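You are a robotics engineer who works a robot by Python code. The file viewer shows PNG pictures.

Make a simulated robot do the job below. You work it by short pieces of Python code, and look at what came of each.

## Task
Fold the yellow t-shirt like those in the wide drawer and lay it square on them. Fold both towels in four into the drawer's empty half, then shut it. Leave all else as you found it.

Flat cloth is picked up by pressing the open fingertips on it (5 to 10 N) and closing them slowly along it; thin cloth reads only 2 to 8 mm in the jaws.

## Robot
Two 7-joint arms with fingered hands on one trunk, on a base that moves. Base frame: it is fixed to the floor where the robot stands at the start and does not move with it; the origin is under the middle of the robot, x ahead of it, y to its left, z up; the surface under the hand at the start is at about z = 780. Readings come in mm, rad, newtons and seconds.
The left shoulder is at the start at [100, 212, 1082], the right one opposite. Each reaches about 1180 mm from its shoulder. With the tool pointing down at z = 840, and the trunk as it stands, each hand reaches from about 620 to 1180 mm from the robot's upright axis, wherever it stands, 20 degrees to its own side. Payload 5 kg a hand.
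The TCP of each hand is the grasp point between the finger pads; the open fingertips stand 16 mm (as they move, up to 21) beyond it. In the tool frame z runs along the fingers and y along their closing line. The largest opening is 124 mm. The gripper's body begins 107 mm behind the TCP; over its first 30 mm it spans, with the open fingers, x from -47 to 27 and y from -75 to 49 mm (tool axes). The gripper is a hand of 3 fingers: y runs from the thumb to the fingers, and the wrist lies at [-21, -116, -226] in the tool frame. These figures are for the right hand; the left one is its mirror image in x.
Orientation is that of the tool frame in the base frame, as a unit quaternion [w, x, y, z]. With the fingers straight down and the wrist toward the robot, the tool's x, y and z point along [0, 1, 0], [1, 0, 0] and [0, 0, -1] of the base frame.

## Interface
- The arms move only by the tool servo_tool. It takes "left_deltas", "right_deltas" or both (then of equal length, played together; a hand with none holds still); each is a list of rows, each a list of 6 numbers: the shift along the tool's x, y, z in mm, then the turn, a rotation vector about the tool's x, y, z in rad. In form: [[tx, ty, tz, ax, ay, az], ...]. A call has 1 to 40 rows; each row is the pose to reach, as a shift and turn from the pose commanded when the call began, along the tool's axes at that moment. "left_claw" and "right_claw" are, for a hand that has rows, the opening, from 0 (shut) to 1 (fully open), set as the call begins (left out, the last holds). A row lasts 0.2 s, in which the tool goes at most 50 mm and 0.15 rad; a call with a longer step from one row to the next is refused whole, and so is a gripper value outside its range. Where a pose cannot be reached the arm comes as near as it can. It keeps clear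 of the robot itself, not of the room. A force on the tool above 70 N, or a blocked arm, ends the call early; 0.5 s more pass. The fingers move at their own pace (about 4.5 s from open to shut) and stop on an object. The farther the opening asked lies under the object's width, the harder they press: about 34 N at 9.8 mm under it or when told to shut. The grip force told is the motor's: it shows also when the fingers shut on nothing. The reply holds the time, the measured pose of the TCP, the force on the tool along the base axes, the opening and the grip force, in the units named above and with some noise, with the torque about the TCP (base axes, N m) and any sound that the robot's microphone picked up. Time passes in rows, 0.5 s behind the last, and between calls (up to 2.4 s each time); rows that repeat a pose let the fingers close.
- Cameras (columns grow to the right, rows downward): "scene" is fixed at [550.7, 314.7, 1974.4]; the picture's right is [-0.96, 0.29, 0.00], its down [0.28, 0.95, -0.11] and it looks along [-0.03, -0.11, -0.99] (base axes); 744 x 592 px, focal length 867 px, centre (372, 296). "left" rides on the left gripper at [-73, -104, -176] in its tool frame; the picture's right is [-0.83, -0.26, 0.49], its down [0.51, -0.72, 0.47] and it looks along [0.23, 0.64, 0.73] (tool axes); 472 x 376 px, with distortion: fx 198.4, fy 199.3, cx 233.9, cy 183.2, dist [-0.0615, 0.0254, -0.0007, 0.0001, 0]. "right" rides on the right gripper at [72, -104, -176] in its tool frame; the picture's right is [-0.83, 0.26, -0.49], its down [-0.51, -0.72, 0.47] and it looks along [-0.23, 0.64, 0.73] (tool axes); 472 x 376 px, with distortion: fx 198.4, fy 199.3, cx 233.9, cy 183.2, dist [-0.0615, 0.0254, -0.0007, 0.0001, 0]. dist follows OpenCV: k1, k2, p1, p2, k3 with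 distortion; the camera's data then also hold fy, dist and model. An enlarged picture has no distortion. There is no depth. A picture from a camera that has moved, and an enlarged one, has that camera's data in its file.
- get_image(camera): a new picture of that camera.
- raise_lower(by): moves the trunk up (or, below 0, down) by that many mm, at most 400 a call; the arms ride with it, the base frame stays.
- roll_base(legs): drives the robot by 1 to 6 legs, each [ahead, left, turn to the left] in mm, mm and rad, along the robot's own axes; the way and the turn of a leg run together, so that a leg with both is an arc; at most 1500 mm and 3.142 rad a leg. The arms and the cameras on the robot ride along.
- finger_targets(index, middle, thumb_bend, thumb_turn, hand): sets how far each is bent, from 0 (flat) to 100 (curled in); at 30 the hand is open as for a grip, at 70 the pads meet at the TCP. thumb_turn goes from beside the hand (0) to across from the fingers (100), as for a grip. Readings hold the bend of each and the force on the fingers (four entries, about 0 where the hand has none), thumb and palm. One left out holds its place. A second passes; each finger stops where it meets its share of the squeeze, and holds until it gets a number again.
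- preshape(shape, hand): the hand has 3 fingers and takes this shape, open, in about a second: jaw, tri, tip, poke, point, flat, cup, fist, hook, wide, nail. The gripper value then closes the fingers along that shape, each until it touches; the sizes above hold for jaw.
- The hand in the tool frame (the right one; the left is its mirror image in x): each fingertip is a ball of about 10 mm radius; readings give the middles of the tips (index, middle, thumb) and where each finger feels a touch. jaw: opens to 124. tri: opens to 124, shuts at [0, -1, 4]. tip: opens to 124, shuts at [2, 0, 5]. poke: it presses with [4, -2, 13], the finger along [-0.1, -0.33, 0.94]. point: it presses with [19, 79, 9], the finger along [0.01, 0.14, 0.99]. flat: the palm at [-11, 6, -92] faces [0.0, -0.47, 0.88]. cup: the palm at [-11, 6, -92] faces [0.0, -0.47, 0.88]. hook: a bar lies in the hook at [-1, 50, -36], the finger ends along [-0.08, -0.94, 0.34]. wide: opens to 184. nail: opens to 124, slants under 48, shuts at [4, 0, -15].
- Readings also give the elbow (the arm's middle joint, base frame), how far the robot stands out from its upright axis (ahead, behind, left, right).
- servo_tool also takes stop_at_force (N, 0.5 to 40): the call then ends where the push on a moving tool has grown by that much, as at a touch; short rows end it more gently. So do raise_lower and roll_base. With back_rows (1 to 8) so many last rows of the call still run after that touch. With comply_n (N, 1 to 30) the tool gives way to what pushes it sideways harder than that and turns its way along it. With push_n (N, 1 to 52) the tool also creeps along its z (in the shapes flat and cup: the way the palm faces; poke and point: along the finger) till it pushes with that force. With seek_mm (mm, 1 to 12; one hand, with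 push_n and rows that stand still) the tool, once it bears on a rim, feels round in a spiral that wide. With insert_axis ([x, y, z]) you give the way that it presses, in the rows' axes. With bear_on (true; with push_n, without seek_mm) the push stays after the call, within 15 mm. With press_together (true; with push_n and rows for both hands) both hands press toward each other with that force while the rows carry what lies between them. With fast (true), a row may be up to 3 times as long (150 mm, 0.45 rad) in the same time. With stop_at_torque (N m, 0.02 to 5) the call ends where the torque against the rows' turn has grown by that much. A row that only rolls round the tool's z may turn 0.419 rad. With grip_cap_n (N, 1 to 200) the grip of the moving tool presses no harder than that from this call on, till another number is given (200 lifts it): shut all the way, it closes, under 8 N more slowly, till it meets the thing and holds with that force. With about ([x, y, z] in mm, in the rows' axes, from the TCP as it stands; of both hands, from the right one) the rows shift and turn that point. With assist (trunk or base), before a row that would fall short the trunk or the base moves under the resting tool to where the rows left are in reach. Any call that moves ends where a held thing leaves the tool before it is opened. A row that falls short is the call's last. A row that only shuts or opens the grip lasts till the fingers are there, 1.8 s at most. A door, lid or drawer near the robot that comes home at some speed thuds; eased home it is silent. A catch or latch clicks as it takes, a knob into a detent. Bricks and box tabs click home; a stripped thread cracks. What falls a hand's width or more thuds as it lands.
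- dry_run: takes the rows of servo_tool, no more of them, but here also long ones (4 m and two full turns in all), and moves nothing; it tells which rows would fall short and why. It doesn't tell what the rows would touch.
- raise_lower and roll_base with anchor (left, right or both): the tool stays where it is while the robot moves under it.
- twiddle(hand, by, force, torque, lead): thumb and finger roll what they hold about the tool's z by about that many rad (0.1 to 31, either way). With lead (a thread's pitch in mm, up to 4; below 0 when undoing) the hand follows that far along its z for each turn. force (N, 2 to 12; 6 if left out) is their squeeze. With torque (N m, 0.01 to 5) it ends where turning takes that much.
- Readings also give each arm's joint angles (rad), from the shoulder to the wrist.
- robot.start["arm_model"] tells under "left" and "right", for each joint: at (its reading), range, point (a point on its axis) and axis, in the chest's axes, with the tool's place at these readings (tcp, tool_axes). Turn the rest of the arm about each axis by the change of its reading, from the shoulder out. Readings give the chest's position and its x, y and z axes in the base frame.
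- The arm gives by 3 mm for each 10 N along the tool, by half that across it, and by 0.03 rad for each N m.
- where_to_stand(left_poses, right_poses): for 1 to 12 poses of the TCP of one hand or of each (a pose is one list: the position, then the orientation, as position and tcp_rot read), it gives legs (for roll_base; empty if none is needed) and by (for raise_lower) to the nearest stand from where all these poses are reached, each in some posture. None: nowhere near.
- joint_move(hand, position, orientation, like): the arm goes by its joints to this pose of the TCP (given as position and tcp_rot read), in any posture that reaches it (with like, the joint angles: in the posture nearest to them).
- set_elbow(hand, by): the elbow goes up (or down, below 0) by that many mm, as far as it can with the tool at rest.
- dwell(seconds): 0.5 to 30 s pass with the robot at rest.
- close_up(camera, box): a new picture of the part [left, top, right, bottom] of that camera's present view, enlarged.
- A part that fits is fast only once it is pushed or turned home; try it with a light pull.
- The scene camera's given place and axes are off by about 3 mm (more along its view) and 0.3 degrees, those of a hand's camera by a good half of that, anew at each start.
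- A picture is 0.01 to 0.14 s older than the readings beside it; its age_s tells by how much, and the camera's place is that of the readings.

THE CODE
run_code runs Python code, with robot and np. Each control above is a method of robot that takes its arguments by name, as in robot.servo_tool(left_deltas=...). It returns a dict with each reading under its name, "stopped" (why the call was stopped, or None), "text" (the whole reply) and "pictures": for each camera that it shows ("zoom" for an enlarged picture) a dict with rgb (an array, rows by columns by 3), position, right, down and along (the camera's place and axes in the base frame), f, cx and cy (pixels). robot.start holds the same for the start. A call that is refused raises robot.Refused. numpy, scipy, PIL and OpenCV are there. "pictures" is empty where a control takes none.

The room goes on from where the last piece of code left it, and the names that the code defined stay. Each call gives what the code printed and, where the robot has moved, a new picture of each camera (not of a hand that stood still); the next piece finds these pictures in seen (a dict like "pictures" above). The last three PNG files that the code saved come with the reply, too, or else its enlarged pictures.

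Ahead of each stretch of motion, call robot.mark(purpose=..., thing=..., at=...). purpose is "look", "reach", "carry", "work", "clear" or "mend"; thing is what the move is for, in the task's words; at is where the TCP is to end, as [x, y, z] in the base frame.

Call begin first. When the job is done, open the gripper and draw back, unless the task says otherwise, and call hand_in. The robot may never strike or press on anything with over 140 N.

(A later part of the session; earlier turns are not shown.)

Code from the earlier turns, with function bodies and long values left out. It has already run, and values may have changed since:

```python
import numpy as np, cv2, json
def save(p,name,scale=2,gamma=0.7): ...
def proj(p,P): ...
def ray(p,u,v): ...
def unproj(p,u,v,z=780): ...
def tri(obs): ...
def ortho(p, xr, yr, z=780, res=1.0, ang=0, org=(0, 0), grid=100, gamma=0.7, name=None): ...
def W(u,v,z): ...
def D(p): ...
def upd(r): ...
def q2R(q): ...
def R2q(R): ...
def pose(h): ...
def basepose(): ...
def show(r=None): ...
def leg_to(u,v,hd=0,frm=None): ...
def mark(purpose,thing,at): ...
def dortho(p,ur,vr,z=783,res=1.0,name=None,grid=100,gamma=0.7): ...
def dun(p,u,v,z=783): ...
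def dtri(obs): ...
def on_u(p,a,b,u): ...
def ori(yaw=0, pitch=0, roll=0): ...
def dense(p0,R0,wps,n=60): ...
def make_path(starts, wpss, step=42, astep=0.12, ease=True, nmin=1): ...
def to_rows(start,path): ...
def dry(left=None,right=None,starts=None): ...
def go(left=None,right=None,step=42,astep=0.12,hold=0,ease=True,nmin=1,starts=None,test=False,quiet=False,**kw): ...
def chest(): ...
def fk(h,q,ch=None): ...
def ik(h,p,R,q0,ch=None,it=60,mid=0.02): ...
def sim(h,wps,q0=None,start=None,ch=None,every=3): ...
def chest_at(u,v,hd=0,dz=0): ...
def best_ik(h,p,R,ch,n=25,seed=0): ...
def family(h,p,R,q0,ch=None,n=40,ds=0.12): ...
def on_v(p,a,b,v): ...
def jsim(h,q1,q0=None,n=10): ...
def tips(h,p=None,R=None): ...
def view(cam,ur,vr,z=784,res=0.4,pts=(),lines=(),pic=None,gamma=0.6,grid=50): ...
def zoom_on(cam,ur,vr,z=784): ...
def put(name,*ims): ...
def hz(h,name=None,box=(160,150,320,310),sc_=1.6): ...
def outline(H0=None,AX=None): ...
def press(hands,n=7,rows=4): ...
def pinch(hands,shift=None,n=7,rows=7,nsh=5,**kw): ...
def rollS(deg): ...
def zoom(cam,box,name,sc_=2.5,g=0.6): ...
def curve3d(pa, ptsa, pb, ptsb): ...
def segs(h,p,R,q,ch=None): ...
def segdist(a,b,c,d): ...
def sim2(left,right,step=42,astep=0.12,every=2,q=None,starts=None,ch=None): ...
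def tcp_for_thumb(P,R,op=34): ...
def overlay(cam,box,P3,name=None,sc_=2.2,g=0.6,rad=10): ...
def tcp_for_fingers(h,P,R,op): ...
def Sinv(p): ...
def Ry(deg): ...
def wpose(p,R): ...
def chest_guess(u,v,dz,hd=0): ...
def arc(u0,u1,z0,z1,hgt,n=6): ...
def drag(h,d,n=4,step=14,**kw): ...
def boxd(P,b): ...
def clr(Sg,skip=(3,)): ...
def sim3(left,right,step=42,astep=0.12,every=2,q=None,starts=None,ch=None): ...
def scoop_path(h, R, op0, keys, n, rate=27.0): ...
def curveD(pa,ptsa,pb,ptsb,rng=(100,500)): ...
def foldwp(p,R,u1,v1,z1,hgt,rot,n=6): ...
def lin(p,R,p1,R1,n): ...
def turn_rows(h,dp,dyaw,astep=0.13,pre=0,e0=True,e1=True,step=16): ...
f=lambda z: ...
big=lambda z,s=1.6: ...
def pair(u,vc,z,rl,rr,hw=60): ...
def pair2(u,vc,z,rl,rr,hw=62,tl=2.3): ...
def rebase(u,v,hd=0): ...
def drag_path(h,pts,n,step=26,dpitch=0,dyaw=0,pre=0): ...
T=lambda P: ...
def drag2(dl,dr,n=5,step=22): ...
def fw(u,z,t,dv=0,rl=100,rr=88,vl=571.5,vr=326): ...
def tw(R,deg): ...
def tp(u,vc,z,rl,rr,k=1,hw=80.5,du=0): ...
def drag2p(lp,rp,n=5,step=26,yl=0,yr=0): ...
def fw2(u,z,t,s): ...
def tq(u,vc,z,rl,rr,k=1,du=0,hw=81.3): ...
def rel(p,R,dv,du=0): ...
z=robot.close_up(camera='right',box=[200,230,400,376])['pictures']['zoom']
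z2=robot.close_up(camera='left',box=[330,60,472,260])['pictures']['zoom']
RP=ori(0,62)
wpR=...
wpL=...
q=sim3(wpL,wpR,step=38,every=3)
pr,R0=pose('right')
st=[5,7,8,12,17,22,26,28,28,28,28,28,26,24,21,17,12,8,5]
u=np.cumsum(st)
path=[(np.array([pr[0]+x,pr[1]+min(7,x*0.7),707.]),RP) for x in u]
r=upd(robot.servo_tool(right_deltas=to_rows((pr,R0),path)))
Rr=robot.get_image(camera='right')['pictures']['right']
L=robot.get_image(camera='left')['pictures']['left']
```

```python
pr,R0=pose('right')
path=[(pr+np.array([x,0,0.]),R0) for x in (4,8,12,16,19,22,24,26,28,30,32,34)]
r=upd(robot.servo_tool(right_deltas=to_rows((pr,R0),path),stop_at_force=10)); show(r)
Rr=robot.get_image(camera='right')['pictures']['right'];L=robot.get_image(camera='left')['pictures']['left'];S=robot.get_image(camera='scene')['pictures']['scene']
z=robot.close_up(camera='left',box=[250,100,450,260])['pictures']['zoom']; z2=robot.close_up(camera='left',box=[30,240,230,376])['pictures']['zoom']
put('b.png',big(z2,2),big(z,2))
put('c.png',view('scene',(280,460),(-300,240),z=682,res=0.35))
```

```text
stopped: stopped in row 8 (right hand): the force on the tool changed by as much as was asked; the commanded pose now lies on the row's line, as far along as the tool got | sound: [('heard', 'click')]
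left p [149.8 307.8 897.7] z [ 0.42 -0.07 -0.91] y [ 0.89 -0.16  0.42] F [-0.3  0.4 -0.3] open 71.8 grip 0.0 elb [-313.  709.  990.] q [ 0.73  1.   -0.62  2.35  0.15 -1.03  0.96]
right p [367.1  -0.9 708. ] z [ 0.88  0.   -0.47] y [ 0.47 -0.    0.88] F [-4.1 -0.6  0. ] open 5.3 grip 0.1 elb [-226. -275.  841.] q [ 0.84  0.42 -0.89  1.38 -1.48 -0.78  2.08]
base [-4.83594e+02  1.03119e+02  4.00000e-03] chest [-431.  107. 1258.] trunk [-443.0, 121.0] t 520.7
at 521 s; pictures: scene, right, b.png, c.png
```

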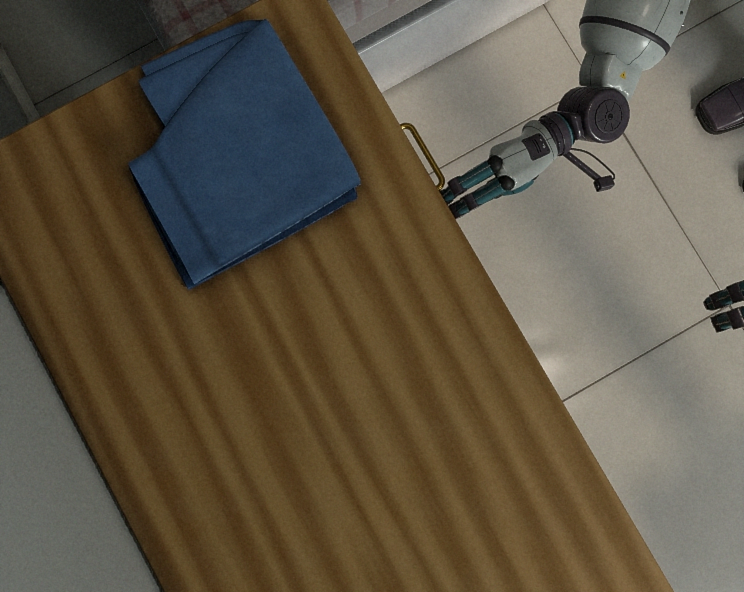

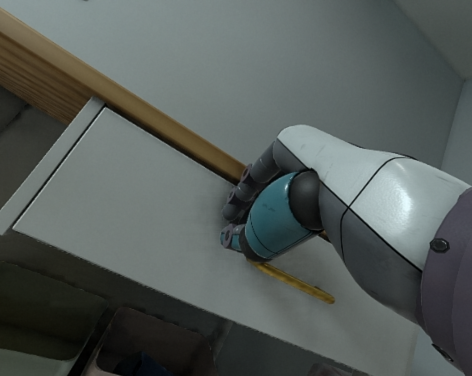

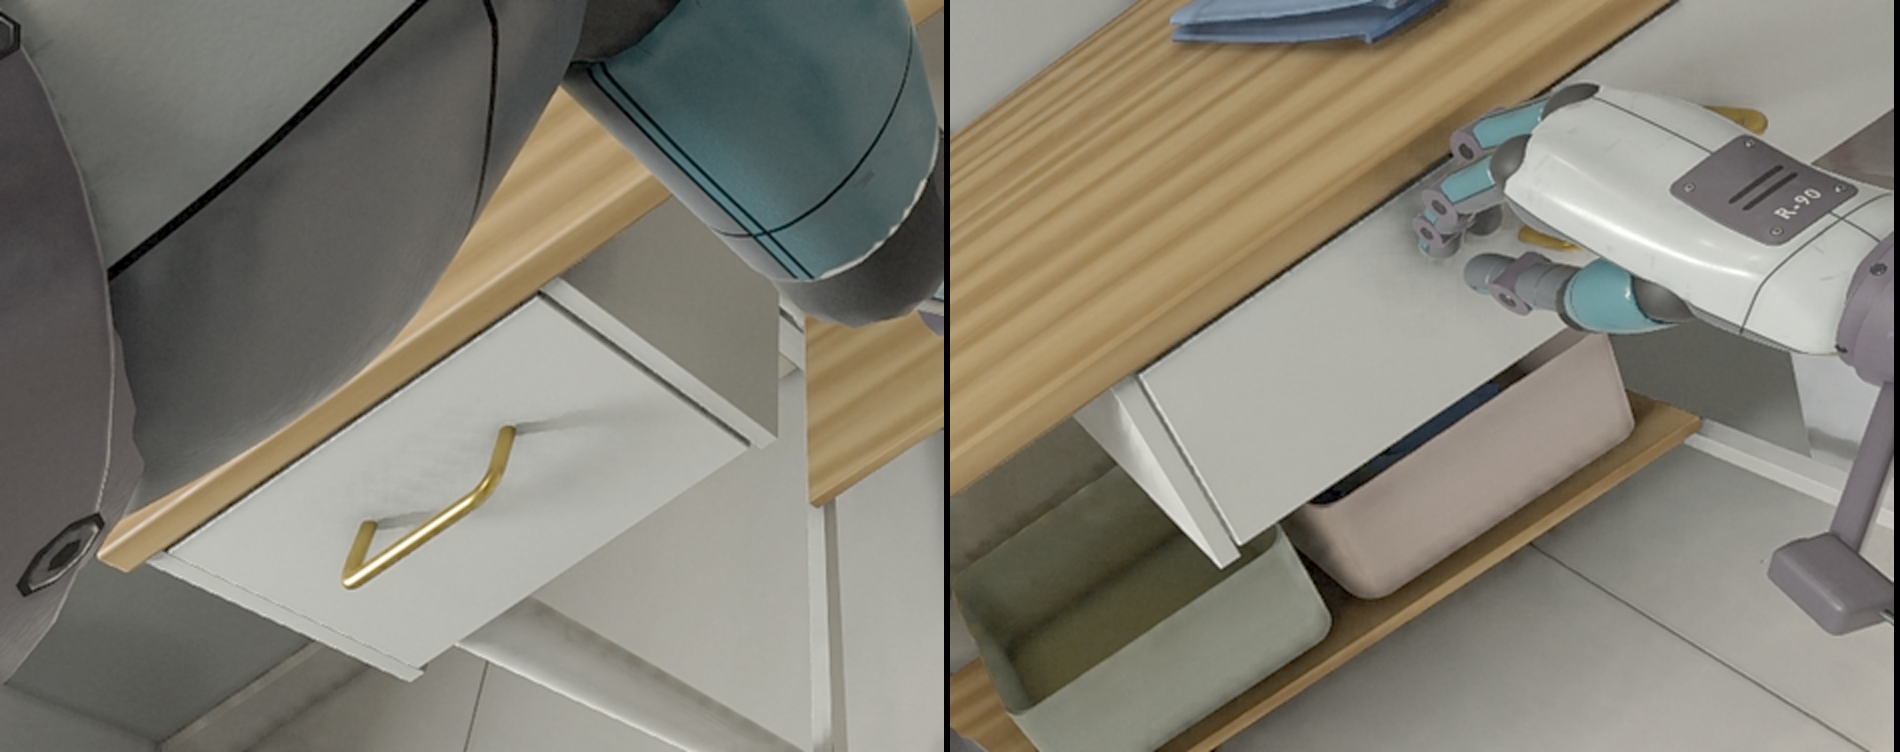

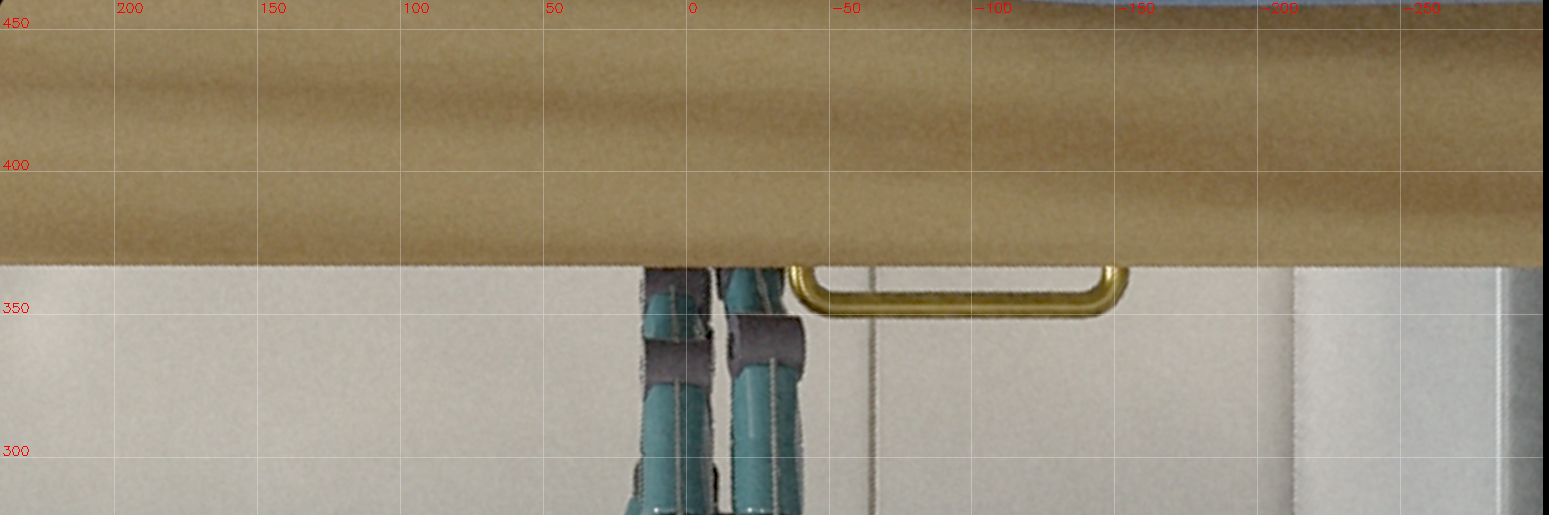

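```python
pr,R0=pose('right')
wpR=[(pr+np.array([-70,0,4]),R0),(np.array([210,-50,770.]),ori(3,48)),(np.array([150,-110,860.]),ori(8,30))]
r=go(right=wpR,step=28,test=True)
mark('clear','wide drawer',(150,-110,860))
go(right=wpR,step=26,right_claw=0.6)
S=robot.get_image(camera='scene')['pictures']['scene'];Rr=robot.get_image(camera='right')['pictures']['right'];L=robot.get_image(camera='left')['pictures']['left']
put('b.png',big(L,2),big(Rr,2))
S0=robot.start['pictures']['scene']
put('c.png',big(S0,1.25),big(S,1.25))
```

```text
13 rows: every row is in reach
right fingertips at the last pose, as now bent (base frame): [[183.0, -61.0, 862.0], [191.0, -84.0, 862.0], [164.0, -77.0, 851.0]]
stopped: None | sound: []
left p [150.3 307.8 897.3] z [ 0.41 -0.07 -0.91] y [ 0.89 -0.16  0.42] F [-0.1 -0.1 -0.5] open 71.8 grip 0.1 elb [-313.  710.  990.] q [ 0.73  1.   -0.62  2.35  0.15 -1.03  0.96]
right p [ 151.9 -110.2  860.2] z [ 0.49  0.07 -0.87] y [0.86 0.12 0.5 ] F [0.1 0.5 0. ] open 72.5 grip 0.0 elb [-315. -520. 1028.] q [ 0.77  1.1  -0.82  2.31 -0.14 -0.92  1.27]
base [-4.83594e+02  1.03119e+02  4.00000e-03] chest [-431.  107. 1257.] trunk [-443.0, 121.0] t 524.0
["right joints allow a turn about the tool's z of: [2.269, -0.873]"]
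at 524 s; pictures: scene, right, b.png, c.png
```

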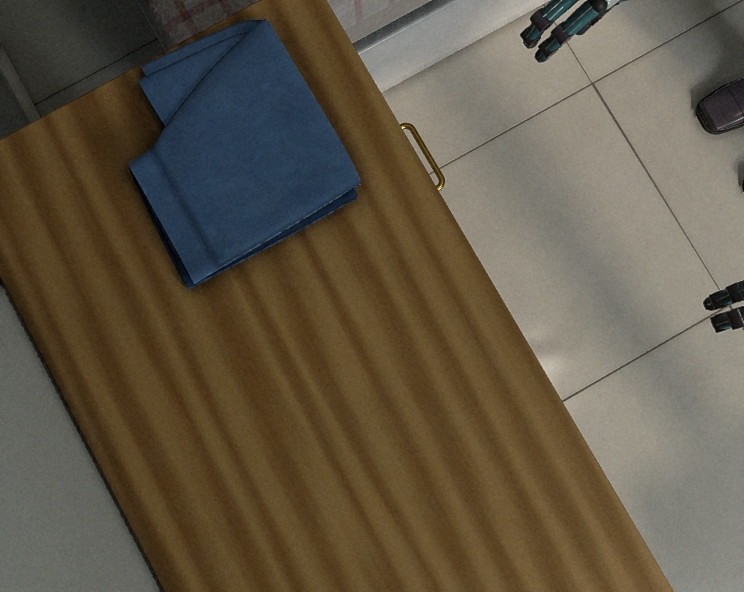

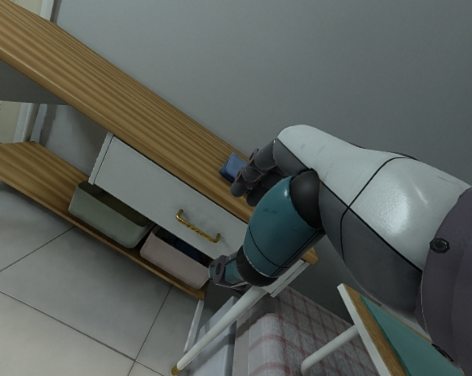

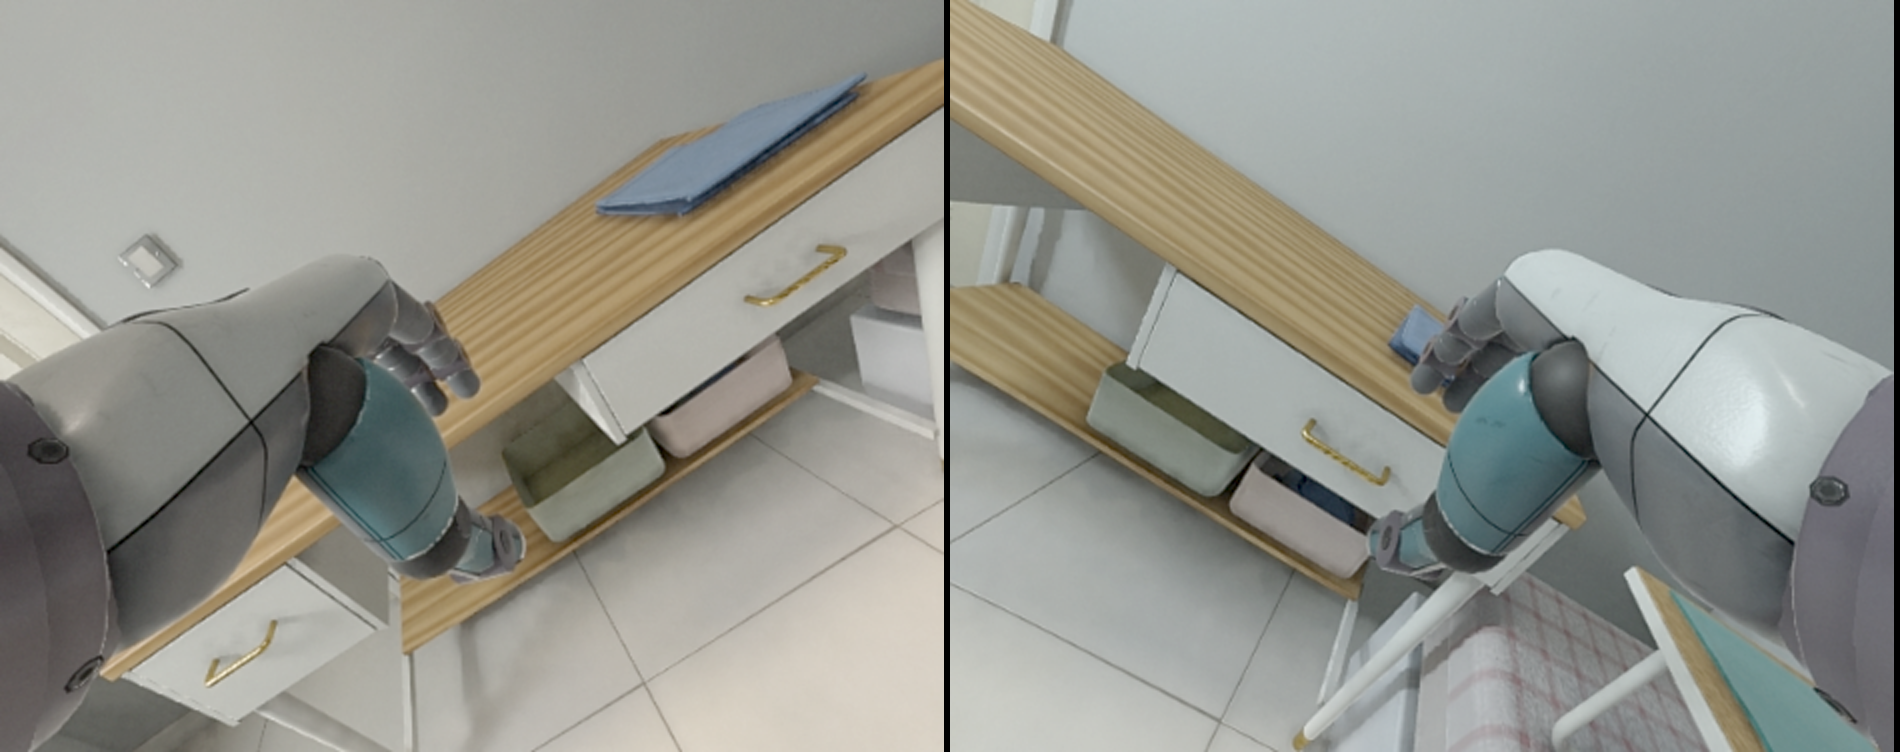

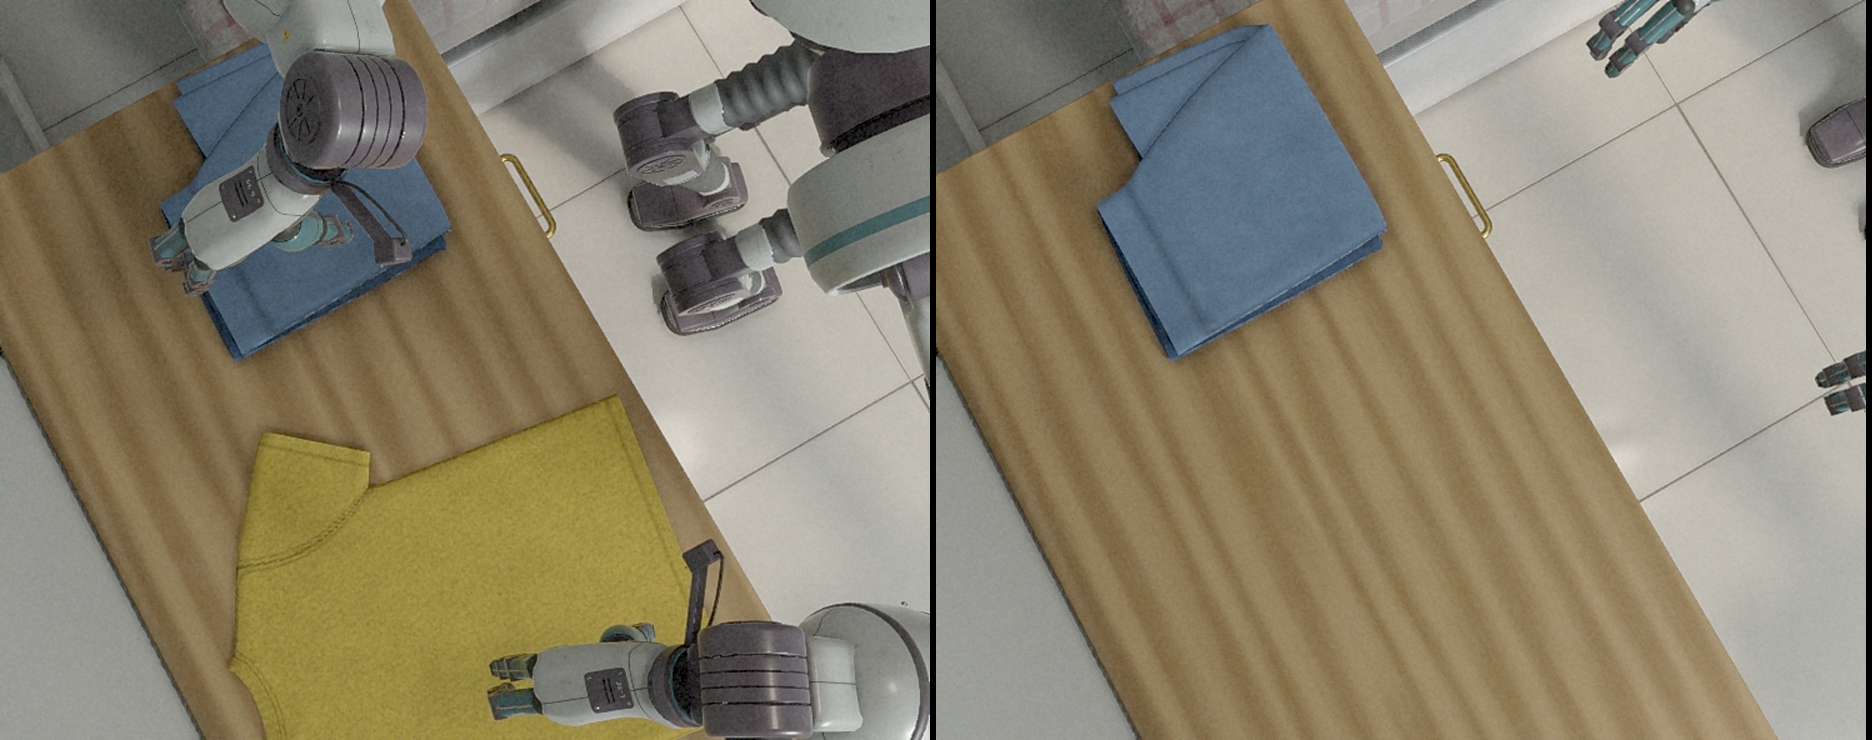

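Request:
hand_in()

```text
Handed in.
```

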